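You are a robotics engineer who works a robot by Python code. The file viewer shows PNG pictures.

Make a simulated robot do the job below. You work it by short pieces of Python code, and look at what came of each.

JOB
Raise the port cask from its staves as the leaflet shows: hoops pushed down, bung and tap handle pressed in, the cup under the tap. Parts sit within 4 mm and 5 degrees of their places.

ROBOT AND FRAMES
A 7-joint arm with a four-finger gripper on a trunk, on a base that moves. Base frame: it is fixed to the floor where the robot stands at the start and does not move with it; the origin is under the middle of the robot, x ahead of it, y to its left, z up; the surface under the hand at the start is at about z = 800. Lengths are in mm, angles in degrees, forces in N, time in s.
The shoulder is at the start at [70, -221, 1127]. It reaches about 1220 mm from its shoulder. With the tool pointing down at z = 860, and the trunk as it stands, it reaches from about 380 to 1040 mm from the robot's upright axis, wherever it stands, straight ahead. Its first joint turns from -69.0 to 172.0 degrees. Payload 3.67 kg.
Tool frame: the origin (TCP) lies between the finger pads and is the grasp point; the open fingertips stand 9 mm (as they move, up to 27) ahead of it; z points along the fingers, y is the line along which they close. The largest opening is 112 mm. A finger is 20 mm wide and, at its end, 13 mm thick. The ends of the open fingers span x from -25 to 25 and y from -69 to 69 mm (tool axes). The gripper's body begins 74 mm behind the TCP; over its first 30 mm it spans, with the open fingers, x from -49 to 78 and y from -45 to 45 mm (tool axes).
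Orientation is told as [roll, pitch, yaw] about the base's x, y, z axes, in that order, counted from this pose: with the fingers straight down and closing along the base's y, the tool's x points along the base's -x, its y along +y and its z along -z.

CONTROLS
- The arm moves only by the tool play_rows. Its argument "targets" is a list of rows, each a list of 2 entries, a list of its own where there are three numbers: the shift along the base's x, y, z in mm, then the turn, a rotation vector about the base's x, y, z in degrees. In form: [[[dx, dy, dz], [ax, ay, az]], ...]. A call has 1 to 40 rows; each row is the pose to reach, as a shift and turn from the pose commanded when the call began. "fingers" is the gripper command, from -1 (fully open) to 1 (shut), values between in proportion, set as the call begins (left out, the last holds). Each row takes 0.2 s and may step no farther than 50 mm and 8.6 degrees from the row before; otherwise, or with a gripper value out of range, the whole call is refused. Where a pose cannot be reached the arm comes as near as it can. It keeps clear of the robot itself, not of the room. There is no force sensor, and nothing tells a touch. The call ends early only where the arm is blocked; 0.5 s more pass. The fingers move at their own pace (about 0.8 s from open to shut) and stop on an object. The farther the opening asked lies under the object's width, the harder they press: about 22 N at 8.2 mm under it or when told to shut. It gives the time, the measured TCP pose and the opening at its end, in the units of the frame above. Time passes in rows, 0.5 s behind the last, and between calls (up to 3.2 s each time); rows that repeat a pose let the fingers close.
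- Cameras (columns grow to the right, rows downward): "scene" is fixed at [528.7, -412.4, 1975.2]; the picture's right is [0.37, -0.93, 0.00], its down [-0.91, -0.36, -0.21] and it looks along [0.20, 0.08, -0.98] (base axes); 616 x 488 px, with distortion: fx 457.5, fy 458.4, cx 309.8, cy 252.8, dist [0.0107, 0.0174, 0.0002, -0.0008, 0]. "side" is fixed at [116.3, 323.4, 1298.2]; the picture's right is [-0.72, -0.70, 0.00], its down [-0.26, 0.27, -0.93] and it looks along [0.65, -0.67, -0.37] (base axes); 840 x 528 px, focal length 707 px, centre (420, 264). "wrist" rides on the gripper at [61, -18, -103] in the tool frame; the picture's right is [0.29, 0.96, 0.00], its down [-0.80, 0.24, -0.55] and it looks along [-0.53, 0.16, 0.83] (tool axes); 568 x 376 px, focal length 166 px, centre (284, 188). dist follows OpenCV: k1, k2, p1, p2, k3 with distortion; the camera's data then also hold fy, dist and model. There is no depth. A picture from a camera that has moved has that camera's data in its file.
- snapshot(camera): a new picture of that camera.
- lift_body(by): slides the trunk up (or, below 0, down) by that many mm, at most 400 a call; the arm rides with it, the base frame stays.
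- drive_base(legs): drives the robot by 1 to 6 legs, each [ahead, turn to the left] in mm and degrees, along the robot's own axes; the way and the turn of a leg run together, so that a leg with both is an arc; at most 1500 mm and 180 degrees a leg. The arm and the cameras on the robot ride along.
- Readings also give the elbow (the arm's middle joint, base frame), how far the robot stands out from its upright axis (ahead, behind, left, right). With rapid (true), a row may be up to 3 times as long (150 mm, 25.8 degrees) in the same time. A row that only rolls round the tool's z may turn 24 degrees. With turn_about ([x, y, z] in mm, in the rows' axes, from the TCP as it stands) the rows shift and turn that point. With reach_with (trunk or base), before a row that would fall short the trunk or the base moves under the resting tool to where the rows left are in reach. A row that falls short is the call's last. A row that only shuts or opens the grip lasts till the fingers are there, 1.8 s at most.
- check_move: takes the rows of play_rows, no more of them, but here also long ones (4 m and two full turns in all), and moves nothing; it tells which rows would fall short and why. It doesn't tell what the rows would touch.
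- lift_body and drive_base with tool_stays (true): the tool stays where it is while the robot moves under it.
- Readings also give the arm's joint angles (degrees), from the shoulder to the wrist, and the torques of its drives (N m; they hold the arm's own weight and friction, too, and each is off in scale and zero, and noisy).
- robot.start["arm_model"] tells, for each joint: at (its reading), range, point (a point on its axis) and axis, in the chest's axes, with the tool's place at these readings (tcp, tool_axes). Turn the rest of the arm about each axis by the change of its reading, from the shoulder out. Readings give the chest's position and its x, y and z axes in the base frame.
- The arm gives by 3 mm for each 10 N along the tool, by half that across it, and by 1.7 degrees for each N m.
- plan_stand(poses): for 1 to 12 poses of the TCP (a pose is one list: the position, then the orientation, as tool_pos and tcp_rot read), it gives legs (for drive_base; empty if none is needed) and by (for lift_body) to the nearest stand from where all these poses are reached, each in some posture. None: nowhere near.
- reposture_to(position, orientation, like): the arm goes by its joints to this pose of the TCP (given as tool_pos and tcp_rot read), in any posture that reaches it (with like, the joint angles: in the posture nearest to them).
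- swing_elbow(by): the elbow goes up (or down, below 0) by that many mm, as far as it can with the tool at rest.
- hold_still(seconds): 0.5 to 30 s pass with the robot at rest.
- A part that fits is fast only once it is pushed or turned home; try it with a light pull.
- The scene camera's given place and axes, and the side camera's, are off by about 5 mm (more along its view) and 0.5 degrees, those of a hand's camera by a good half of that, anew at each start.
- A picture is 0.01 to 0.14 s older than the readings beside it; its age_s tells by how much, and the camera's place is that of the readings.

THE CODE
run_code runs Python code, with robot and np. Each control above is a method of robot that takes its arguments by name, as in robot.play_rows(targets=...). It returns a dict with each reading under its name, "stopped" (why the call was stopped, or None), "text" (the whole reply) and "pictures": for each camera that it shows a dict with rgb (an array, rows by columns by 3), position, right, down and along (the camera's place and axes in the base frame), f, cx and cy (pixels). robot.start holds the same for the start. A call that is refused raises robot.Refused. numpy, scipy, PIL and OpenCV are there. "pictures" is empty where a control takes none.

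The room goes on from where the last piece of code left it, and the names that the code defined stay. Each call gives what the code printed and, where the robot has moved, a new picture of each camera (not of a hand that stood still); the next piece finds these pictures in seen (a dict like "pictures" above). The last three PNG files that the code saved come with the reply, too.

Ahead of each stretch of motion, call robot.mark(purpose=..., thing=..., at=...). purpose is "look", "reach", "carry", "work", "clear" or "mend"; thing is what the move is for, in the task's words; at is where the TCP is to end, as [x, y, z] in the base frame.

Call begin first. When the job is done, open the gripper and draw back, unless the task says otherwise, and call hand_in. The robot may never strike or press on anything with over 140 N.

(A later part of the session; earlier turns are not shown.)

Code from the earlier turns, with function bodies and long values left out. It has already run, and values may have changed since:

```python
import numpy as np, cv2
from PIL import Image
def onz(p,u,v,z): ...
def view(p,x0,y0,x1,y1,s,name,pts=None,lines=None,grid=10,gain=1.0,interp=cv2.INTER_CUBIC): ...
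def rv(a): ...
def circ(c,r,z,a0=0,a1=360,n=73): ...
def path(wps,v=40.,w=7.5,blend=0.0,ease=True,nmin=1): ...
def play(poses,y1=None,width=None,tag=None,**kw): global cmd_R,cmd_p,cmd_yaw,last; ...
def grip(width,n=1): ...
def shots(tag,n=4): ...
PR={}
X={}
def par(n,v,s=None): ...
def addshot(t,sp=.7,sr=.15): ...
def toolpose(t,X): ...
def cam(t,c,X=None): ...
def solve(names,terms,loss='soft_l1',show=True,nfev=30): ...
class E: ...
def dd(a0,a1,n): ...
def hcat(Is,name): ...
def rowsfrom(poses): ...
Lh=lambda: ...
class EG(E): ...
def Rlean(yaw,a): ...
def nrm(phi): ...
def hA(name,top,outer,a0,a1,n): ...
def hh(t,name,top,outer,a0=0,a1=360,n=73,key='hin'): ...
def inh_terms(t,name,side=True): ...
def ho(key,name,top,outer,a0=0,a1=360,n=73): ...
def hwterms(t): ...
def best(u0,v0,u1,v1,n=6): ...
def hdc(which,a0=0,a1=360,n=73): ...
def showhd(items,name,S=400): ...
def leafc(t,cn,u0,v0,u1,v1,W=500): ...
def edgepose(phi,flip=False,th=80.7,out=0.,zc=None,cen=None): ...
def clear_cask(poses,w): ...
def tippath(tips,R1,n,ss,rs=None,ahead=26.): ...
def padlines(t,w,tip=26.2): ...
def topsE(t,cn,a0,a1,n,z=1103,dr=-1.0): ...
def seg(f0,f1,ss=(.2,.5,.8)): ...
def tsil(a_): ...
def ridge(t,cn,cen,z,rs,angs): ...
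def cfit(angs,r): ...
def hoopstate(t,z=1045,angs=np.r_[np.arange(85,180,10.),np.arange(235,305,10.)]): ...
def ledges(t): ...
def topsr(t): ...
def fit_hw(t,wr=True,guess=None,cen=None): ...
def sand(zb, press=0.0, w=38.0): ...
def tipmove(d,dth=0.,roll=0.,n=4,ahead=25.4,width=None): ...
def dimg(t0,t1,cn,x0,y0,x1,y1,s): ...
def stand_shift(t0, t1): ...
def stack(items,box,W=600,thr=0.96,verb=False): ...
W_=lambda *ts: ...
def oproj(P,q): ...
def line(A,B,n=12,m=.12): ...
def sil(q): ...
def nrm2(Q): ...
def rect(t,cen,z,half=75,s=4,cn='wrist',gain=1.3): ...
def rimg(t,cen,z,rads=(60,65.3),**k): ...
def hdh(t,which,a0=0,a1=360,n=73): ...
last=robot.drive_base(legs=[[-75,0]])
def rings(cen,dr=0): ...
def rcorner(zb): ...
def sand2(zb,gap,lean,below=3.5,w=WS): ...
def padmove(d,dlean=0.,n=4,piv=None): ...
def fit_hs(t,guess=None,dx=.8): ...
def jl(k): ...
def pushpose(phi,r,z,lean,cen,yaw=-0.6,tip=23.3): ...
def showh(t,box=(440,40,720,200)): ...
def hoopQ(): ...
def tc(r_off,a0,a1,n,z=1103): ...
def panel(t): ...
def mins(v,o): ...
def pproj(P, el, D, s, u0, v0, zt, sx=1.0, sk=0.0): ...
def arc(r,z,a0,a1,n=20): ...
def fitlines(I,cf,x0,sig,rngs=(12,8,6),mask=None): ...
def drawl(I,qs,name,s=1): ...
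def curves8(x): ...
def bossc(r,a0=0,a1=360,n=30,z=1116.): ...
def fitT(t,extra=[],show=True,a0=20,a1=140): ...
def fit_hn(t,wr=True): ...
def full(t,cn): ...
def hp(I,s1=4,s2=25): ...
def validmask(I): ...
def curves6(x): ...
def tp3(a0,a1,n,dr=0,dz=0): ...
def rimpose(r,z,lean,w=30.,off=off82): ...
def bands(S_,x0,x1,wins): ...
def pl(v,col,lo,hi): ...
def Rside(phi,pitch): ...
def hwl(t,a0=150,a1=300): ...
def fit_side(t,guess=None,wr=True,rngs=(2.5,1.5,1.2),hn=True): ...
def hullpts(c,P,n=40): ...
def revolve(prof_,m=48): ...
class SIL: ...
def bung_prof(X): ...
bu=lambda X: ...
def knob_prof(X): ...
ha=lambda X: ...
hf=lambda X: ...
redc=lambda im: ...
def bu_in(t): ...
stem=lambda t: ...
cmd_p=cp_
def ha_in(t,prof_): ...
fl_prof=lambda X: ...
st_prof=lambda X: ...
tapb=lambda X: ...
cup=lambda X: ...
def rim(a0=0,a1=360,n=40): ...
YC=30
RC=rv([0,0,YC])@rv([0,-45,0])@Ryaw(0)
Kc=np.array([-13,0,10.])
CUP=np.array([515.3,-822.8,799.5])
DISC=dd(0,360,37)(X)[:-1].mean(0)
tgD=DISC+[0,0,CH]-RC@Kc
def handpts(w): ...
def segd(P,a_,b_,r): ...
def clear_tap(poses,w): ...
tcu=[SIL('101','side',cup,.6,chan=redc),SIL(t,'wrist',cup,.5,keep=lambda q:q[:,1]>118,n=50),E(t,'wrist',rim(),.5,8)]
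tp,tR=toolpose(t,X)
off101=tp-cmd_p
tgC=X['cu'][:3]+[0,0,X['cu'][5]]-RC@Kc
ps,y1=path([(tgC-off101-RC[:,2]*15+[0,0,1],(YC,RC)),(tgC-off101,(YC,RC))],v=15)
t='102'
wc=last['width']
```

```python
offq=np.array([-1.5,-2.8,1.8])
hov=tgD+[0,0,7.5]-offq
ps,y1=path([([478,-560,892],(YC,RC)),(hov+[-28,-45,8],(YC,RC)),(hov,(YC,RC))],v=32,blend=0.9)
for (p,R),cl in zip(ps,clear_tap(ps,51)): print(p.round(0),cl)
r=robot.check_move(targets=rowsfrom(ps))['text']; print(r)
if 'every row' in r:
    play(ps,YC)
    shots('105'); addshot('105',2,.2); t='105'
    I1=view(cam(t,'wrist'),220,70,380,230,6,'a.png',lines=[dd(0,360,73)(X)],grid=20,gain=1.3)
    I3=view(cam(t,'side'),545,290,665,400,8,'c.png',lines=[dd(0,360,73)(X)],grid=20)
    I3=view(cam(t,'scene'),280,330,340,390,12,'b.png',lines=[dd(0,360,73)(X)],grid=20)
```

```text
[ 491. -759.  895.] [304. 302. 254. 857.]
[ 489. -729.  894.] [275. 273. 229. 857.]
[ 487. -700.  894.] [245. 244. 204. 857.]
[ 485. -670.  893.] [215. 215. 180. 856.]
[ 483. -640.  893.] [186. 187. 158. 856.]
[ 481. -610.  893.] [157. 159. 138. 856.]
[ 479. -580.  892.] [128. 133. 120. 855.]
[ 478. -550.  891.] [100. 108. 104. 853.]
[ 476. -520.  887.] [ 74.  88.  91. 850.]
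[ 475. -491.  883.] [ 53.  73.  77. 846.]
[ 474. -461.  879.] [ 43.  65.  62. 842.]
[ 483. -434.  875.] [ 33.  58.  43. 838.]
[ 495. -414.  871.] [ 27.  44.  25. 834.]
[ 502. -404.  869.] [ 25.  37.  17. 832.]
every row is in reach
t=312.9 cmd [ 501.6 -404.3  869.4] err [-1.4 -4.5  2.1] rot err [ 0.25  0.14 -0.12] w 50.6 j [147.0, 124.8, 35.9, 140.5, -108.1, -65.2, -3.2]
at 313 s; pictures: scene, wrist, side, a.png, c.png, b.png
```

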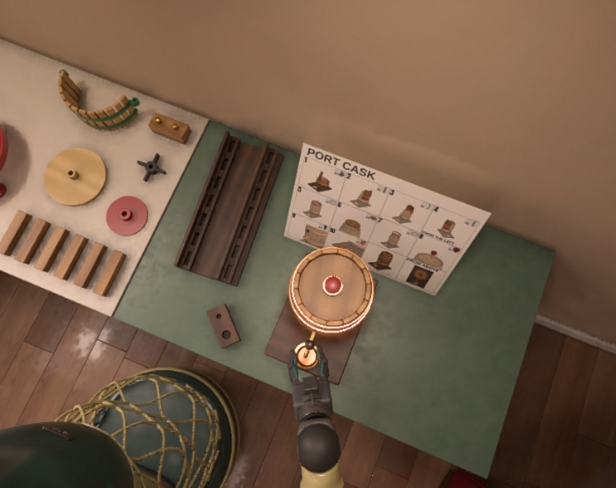

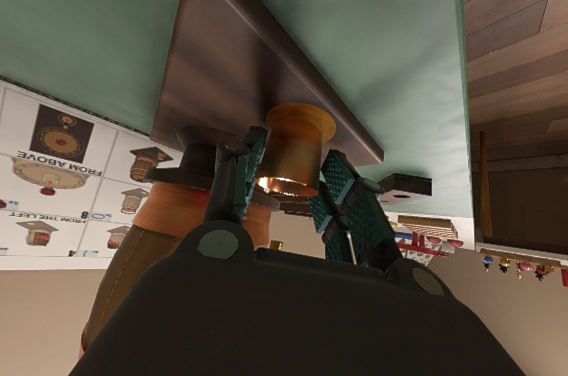

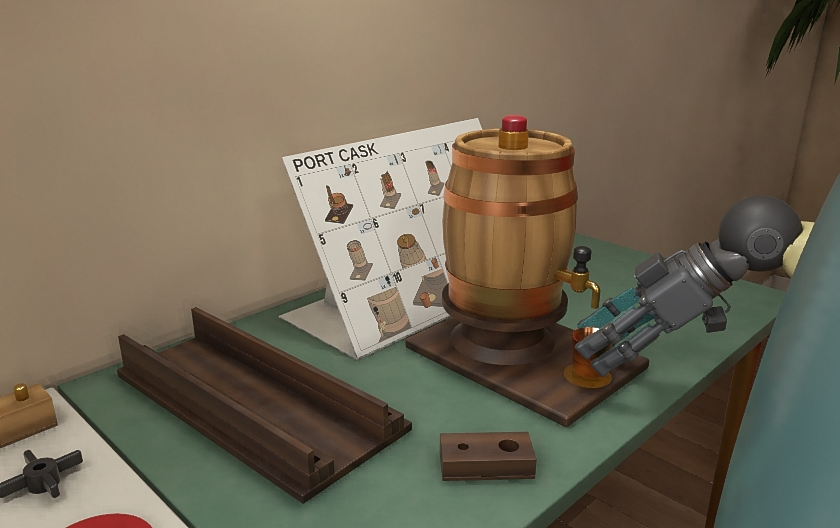

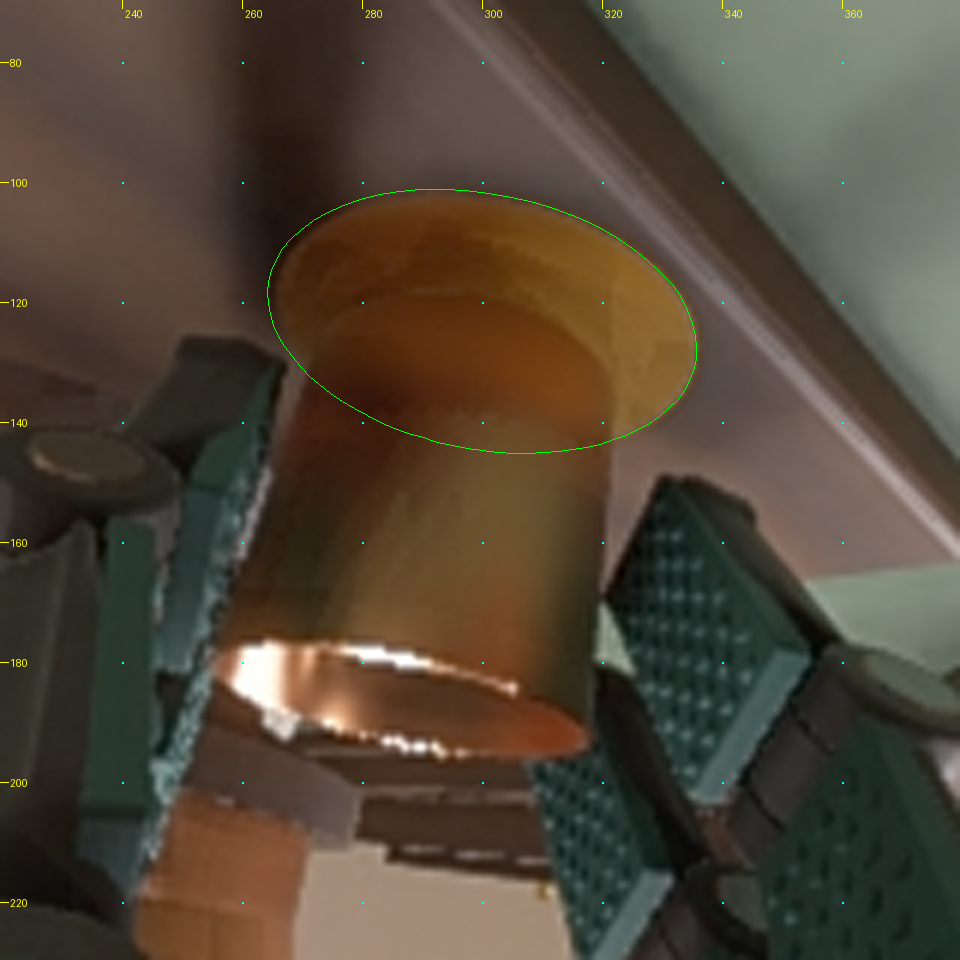

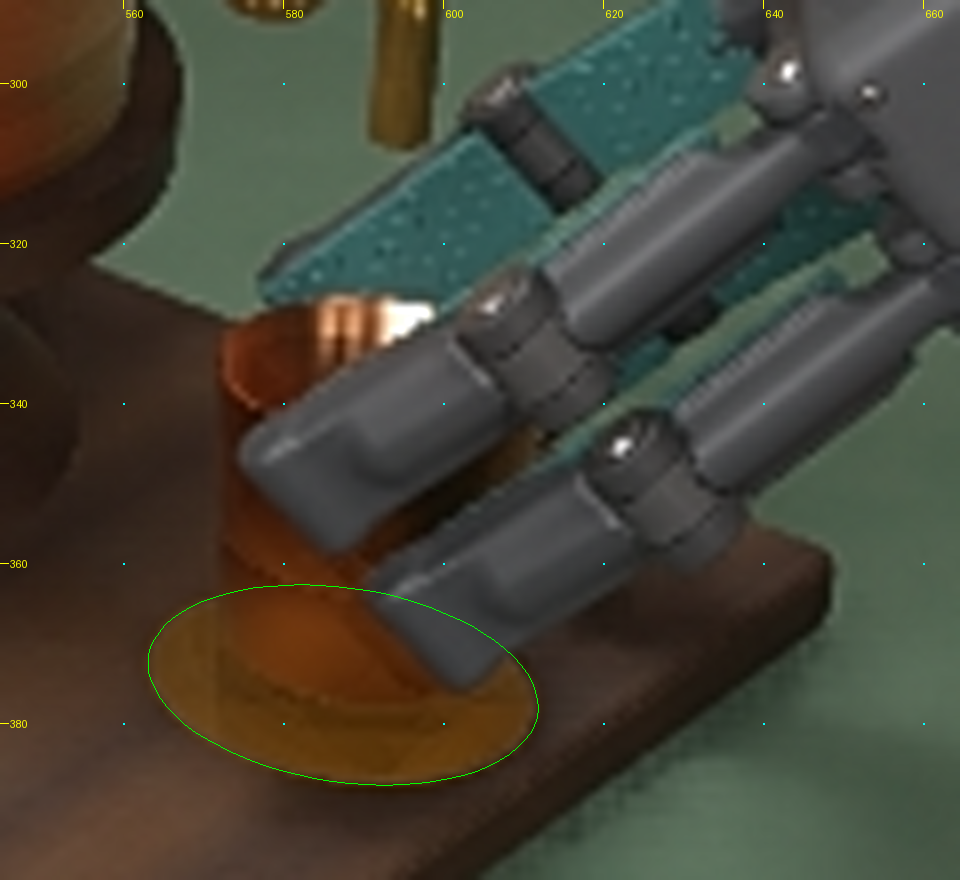

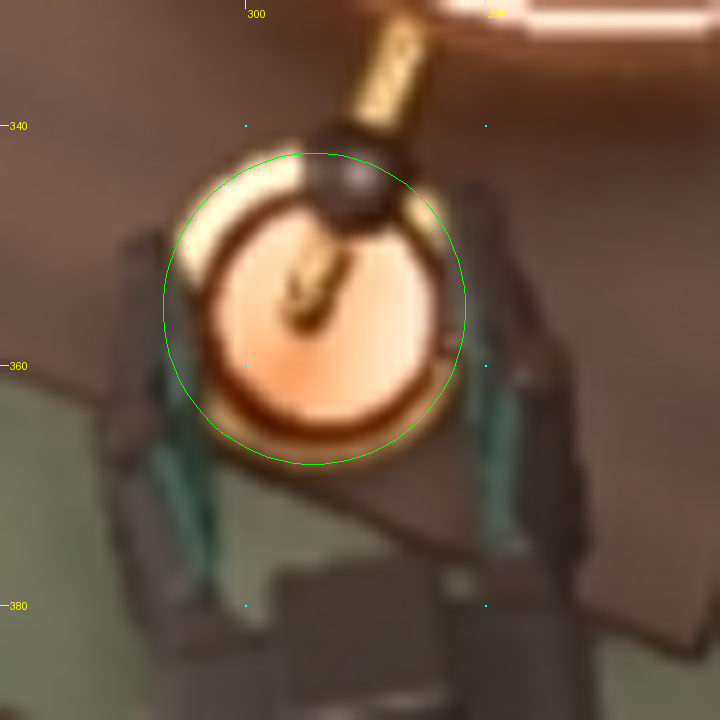

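```python
t='105'
par('cuin',[0,0,0,0,0],[2,.6,2,2,2]); par('T105',[0]*6,[1.5,1.5,1.,.12,.12,.15])
def cu_in(t,fn):
    def f(X):
        tp,tR=toolpose(t,X); d=X['cuin']; P=fn(X)-X['cu'][:3]-[0,0,X['cu'][5]]
        P=P@rv([d[3],d[4],0]).T+d[:3]; return (P@RC+Kc)@tR.T+tp
    return f
PR['cu']=(X['cu'].copy(),np.array([.01,.01,.01,.3,.3,.4]))
terms=[SIL('104','wrist',cu_in('104',cup),.5,keep=lambda q:q[:,1]<176,n=60),E('104','wrist',cu_in('104',rim()),.5,8),
       E(t,'wrist',dd(95,310,40),.4,6),SIL(t,'side',cu_in(t,cup),.5,keep=lambda q:(q[:,0]<576)&(q[:,1]<360)|(q[:,1]<330)&(q[:,0]<584),n=60)]
for rng in (3,2,1.2):
    for t_ in terms: t_.find(rng)
    solve(['cuin','T105','cu'],terms,show=(rng==1.2))
cb=cu_in(t,lambda X:np.array([X['cu'][:3],X['cu'][:3]+[0,0,X['cu'][5]]]))(X); print('cup bottom/top',cb,'disc',DISC,'true-cmd',toolpose(t,X)[0]-cmd_p)
print('scene inner bottom',onz(cam(t,'scene'),306.7,355.6,cb[0,2]+3))
I1=view(cam(t,'wrist'),245,90,345,205,6,None,lines=[dd(0,360,73)(X),cu_in(t,rim())(X),cu_in(t,lambda X:circ(X['cu'][:2],X['cu'][4],X['cu'][2]))(X)],grid=20,gain=1.3)
I3=view(cam(t,'side'),555,315,620,395,8.5,None,lines=[dd(0,360,73)(X),cu_in(t,rim())(X),cu_in(t,lambda X:circ(X['cu'][:2],X['cu'][4],X['cu'][2]))(X)],grid=20)
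hcat([I1,I3],'a.png')
```

```text
rms 0.48233874377109975 148
cuin [ 0.35  0.1  -1.7  -0.45  0.31] +- [0.22 0.19 0.1  0.21 0.21]
T105 [-1.26 -1.9   1.43  0.04  0.01 -0.  ] +- [0.22 0.2  0.23 0.11 0.12 0.15]
cu [ 516.06 -823.05  799.9    25.73   21.67   49.51] +- [0.01 0.01 0.01 0.12 0.13 0.19]
cup bottom/top [[ 513.31 -401.34  823.2 ]
 [ 513.65 -401.12  872.71]] disc [ 514.18 -398.97  815.79] true-cmd [-2.39 -5.03  2.91]
scene inner bottom [ 514.29 -401.61  826.2 ]
at 313 s; pictures: a.png
```

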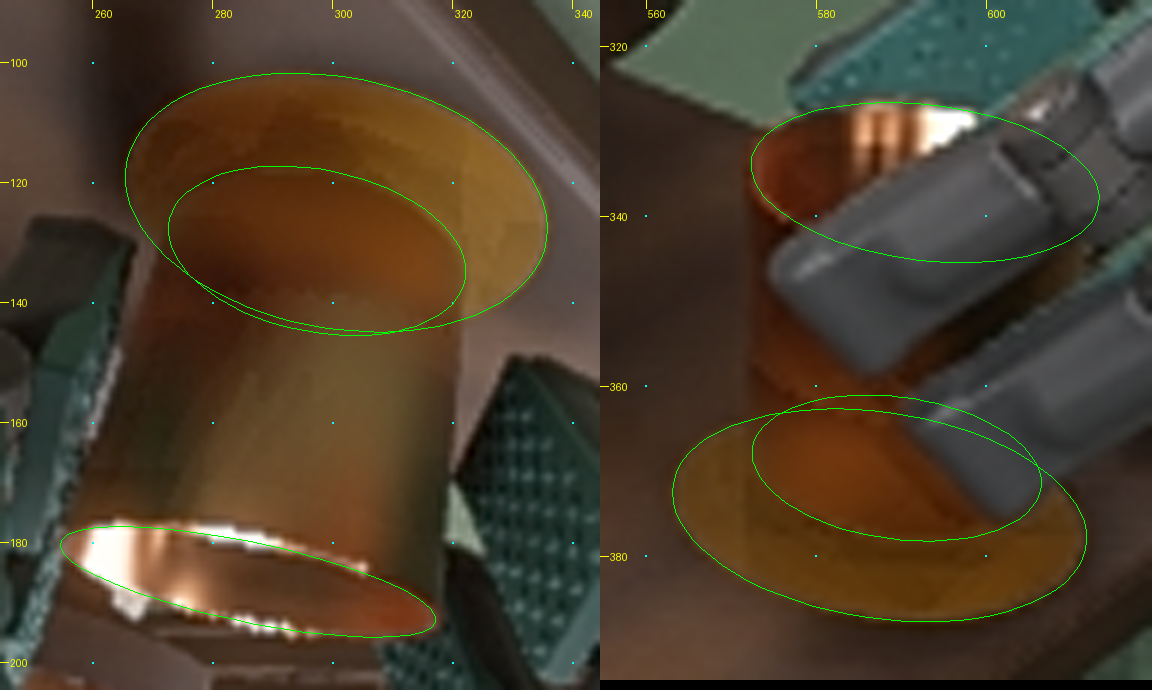

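```python
p0=cmd_p.copy()
play([(p0+d,RC) for d in ([0.4,1.3,-3],[0.5,1.7,-6],[0.5,1.7,-8.0])],YC)
shots('106'); addshot('106',1.5,.15); t='106'
X['T106']=X['T105'].copy()
terms=[E(t,'wrist',dd(95,310,40),.4,6),SIL(t,'side',cu_in(t,cup),.5,keep=lambda q:(q[:,0]<576)&(q[:,1]<366)|(q[:,1]<336)&(q[:,0]<584),n=60)]
for rng in (3,2,1.2):
    for t_ in terms: t_.find(rng)
    solve(['T106'],terms,show=(rng==1.2))
cb=cu_in(t,lambda X:np.array([X['cu'][:3],X['cu'][:3]+[0,0,X['cu'][5]]]))(X); print('cup bottom/top',cb,'disc',DISC,'true-cmd',toolpose(t,X)[0]-cmd_p)
I1=view(cam(t,'wrist'),245,90,345,205,6,None,lines=[dd(0,360,73)(X),cu_in(t,rim())(X),cu_in(t,lambda X:circ(X['cu'][:2],X['cu'][4],X['cu'][2]))(X)],grid=20,gain=1.3)
I3=view(cam(t,'side'),555,315,620,395,8.5,None,lines=[dd(0,360,73)(X),cu_in(t,rim())(X),cu_in(t,lambda X:circ(X['cu'][:2],X['cu'][4],X['cu'][2]))(X)],grid=20)
hcat([I1,I3],'a.png')
I3=view(cam(t,'scene'),285,335,330,380,14,'b.png',lines=[dd(0,360,73)(X),circ(DISC[:2],25.5,865.5)],grid=20)
```

```text
t=313.7 cmd [ 502.1 -402.6  861.4] err [-1.7 -2.   4.3] rot err [ 0.33 -0.15  0.01] w 50.6 j [146.9, 124.8, 34.7, 140.5, -109.2, -64.2, -3.1]
rms 0.4960082715000336 61
T106 [-0.87 -1.99  1.85 -0.    0.01 -0.01] +- [0.16 0.16 0.16 0.13 0.14 0.15]
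cup bottom/top [[ 514.42 -398.38  816.64]
 [ 514.64 -398.14  866.15]] disc [ 514.18 -398.97  815.79] true-cmd [-1.9  -3.76  4.32]
at 314 s; pictures: scene, wrist, side, a.png, b.png
```

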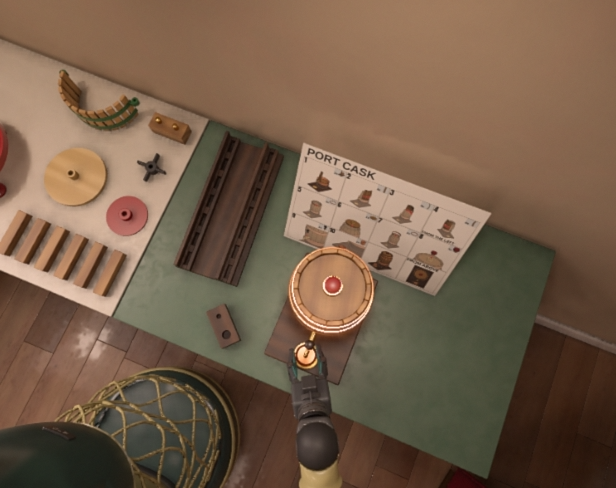

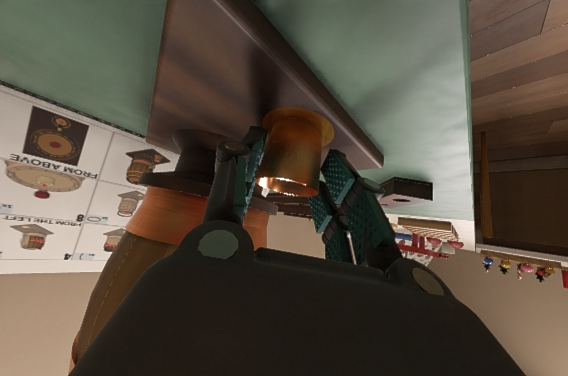

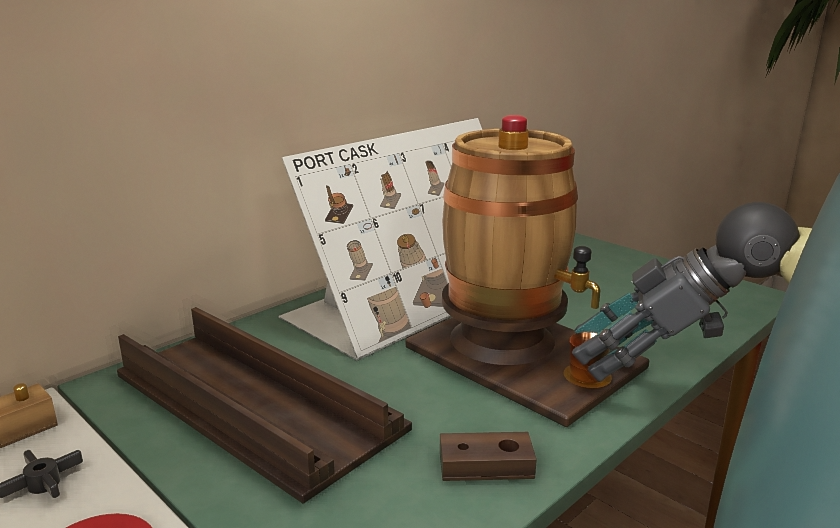

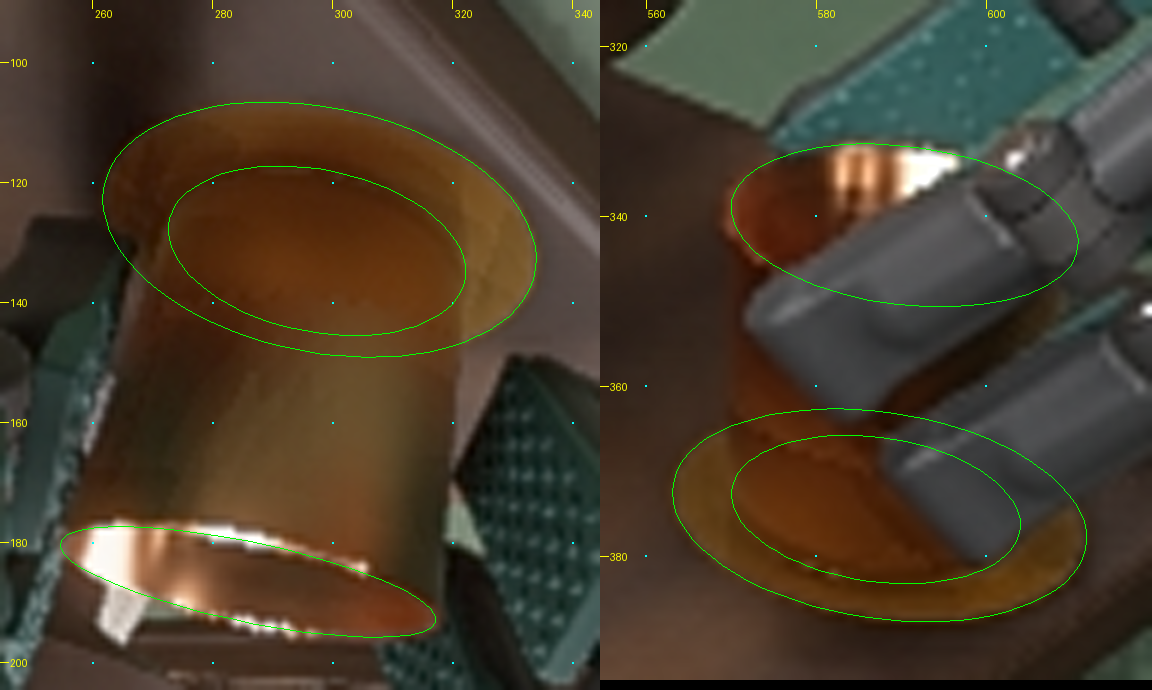

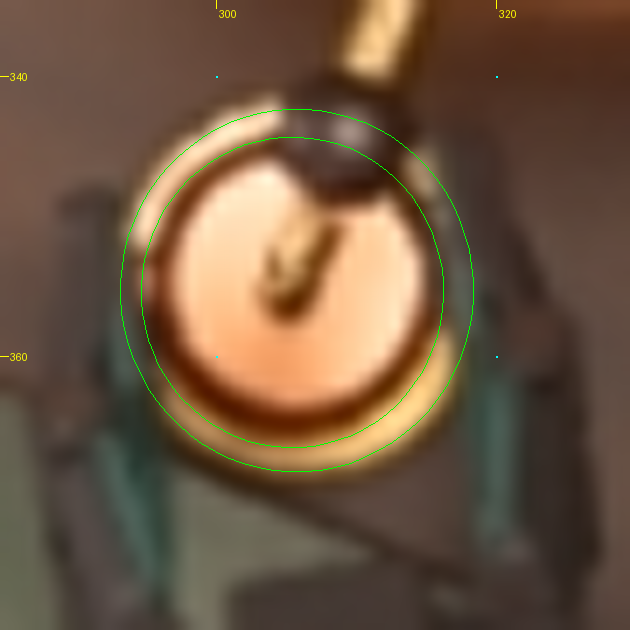

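```python
p0=cmd_p.copy(); zb=-RC[:,2]
ps=[(p0+zb*d+e,RC) for d,e in ((10,[0,0,0]),(28,[0,0,0]),(48,[0,-3,0]),(62,[0,-14,3]))]
ps2=[(ps[-1][0]+e,RC) for e in ([-5,-26,12],[-9,-58,27],[-12,-90,42],[-14,-116,54],[-15,-128,60])]
for (p,R),cl in zip(ps+ps2,clear_tap(ps+ps2,68)): print(p.round(0),cl)
r=robot.check_move(targets=rowsfrom(ps+ps2))['text']; print(r)
if 'every row' in r:
    robot.mark(purpose='clear',thing='cup',at=[float(v) for v in ps2[-1][0]])
    grip(68)
    play(ps+ps2[:1],YC); play(ps2[1:],YC,width=112)
    shots('107'); addshot('107',2,.2); t='107'
    view(cam(t,'side'),420,100,660,430,3.2,'a.png',grid=None)
    view(cam(t,'scene'),265,235,385,390,6.5,'b.png',grid=None)
```

```text
[ 496. -406.  868.] [ 34.  43.  20. 831.]
[ 485. -412.  881.] [ 34.  44.  32. 844.]
[ 473. -423.  895.] [ 36.  45.  48. 858.]
[ 464. -439.  908.] [ 31.  52.  65. 871.]
[ 459. -465.  920.] [ 38.  58.  83. 883.]
[ 455. -497.  935.] [ 58.  74. 102. 898.]
[ 452. -529.  950.] [ 83.  94. 120. 913.]
[ 450. -555.  962.] [107. 114. 132. 925.]
[ 449. -567.  968.] [119. 124. 138. 931.]
every row is in reach
t=314.3 cmd [ 502.1 -402.6  861.4] err [-0.8 -2.   2.4] rot err [ 0.13  0.19 -0.09] w 68.1 j [146.8, 124.6, 34.6, 140.4, -109.2, -64.4, -2.9]
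t=315.8 cmd [ 459.1 -464.5  920.2] err [-1.5 -3.5  1.6] rot err [ 0.29  0.05 -0.12] w 68.1 j [142.8, 129.6, 52.0, 139.6, -96.3, -73.2, -11.8]
t=316.9 cmd [ 449.1 -566.5  968.2] err [-1.  -3.2  1.8] rot err [0.41 0.   0.15] w 111.9 j [143.1, 128.9, 63.3, 129.8, -85.8, -81.1, -21.3]
at 317 s; pictures: scene, wrist, side, a.png, b.png
```

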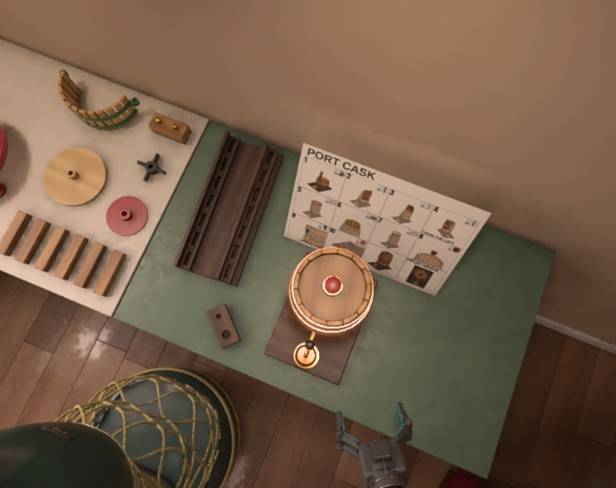

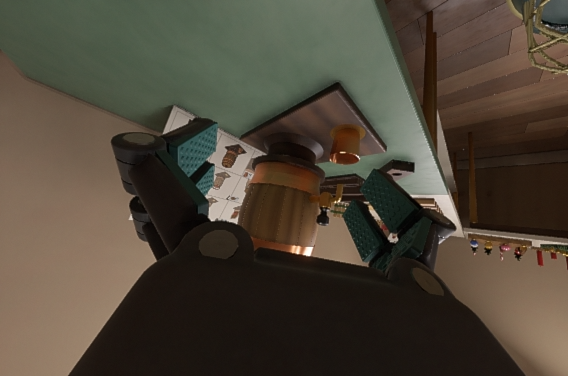

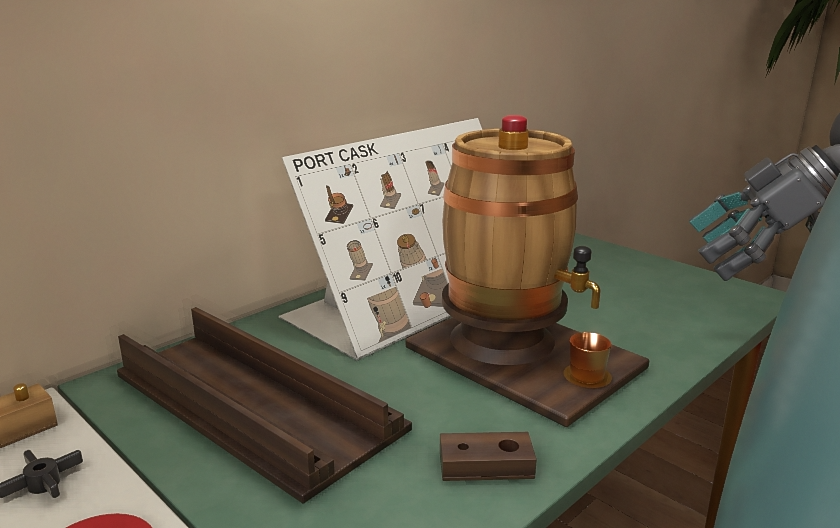

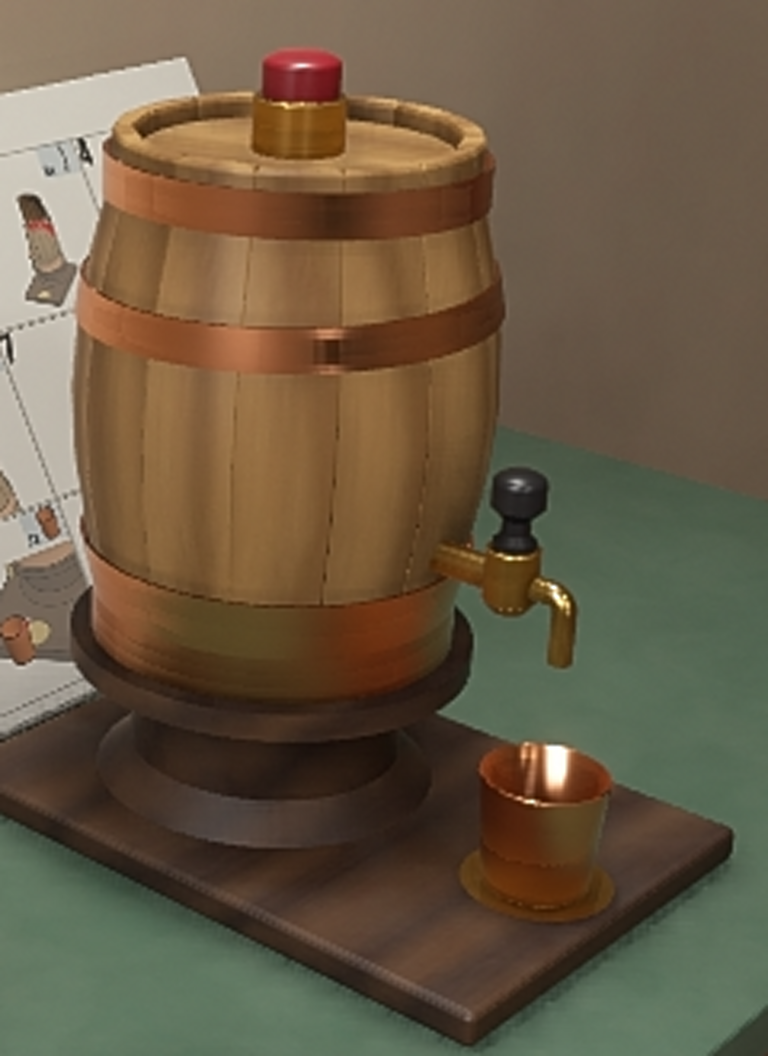

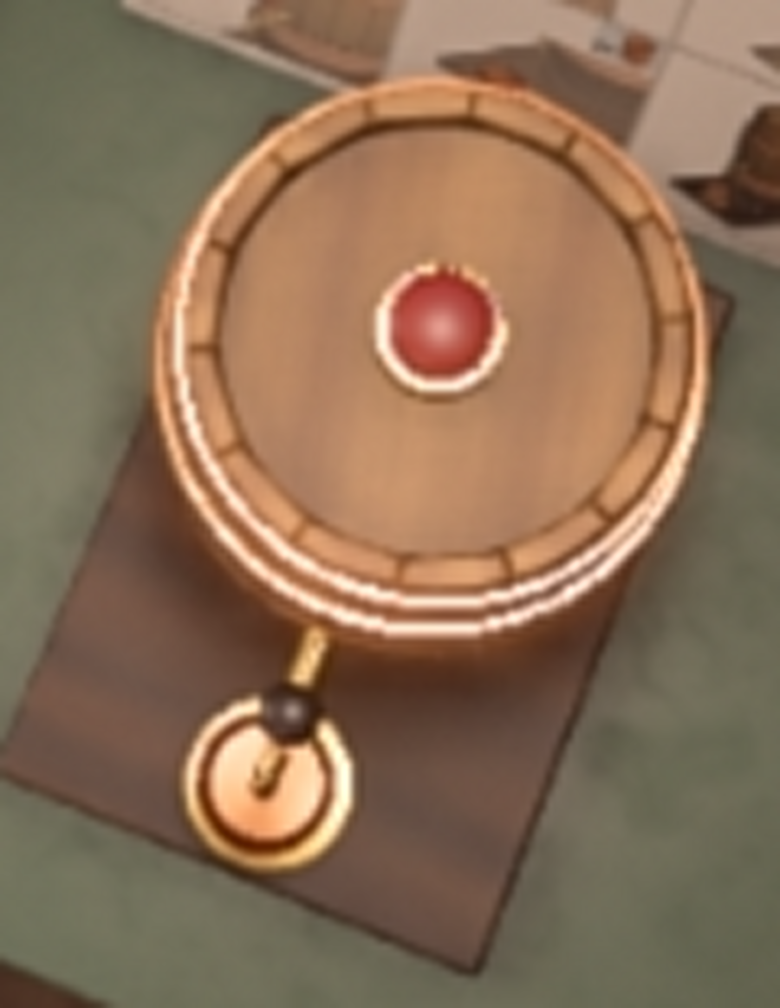

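```python
t='107'
fit_side(t,None,False); fit_hn(t,False)
par('cf',[514.2,-399,816,0,0],[5,5,1,3,3])
cupf=lambda X:(cup(X)-X['cu'][:3])@rv([X['cf'][3],X['cf'][4],0]).T+X['cf'][:3]
rimf=lambda X:(rim()(X)-X['cu'][:3])@rv([X['cf'][3],X['cf'][4],0]).T+X['cf'][:3]
terms=[SIL(t,'side',cupf,.5,keep=lambda q:q[:,1]<364),E(t,'side',rimf,.5,8),E(t,'scene',rimf,.6,10)]
for rng in (1.5,1.2):
    for t_ in terms: t_.find(rng)
    solve(['cf'],terms,show=(rng==1.2))
print('disc',DISC)
hcat([dimg('87','107','side',430,100,620,330,4.2)],'a.png')
I=leafc('106','wrist',0.75,0.48,0.97,0.99,W=620); I=Image.fromarray((255*(I.clip(0,255)/255)**.75).astype(np.uint8))
I2=view(cam(t,'side'),555,240,620,395,6.6,None,lines=[dd(0,360,73)(X),rimf(X)],grid=None)
hcat([I,I2],'b.png')
hcat([dimg('0','107','scene',0,0,616,488,1.7)],'c.png')
```

```text
107 hw [ 656.87 -399.95 1029.18   -1.19    1.67] z at 0,45,.. [1026.7 1026.1 1027.4 1029.7 1031.7 1032.2 1031.  1028.7]
107 hn [ 656.42 -400.13 1076.55    1.42    0.58] top z at 0,45.. [1093.5 1095.1 1096.1 1096.1 1095.  1093.5 1092.4 1092.4]
rms 0.5443932639517847 109
cf [ 514.88 -398.08  816.1     0.46    0.44] +- [0.36 0.43 0.21 0.4  0.4 ]
disc [ 514.18 -398.97  815.79]
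at 317 s; pictures: a.png, b.png, c.png
```

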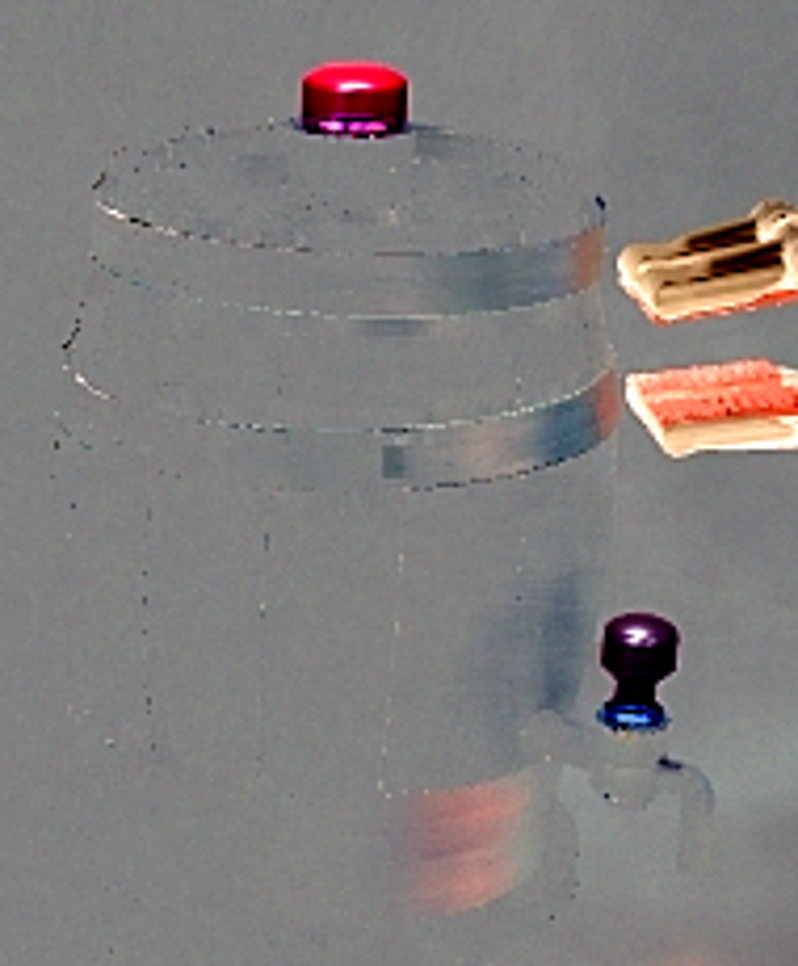

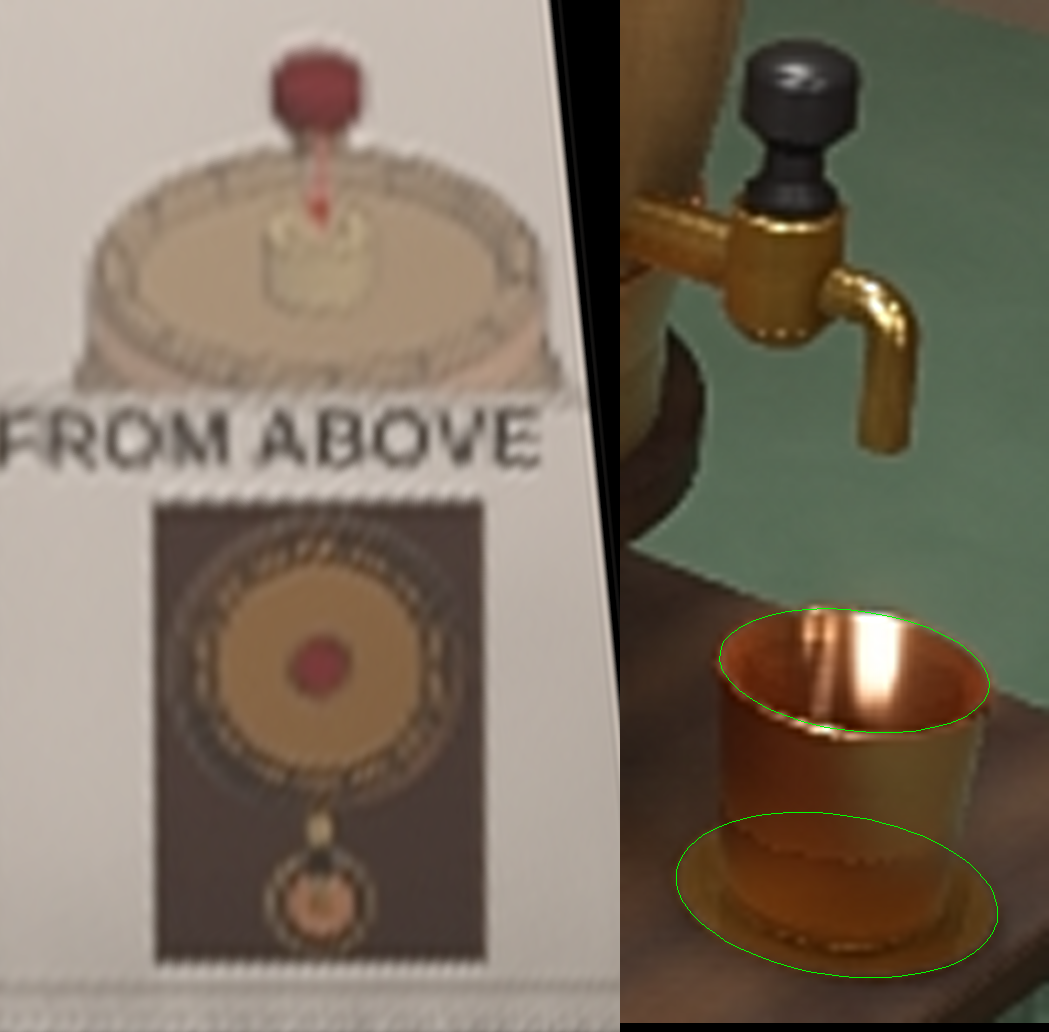

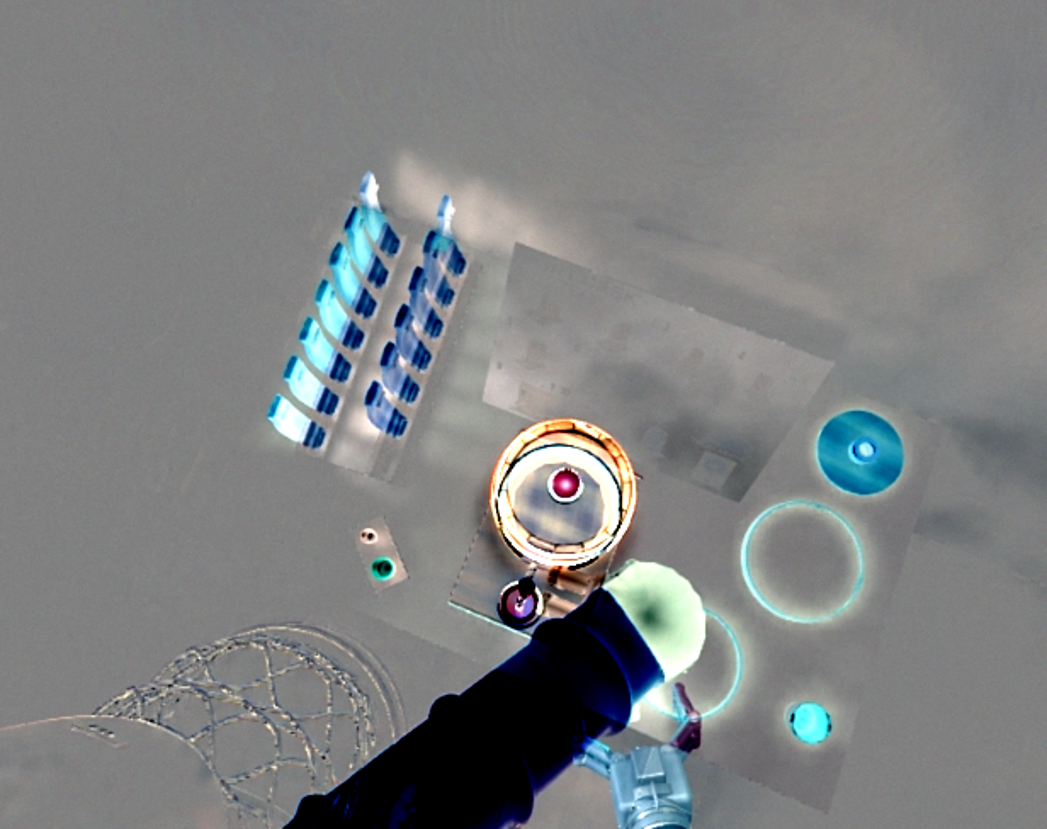

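Request:
hand_in()

```text
Handed in.
```

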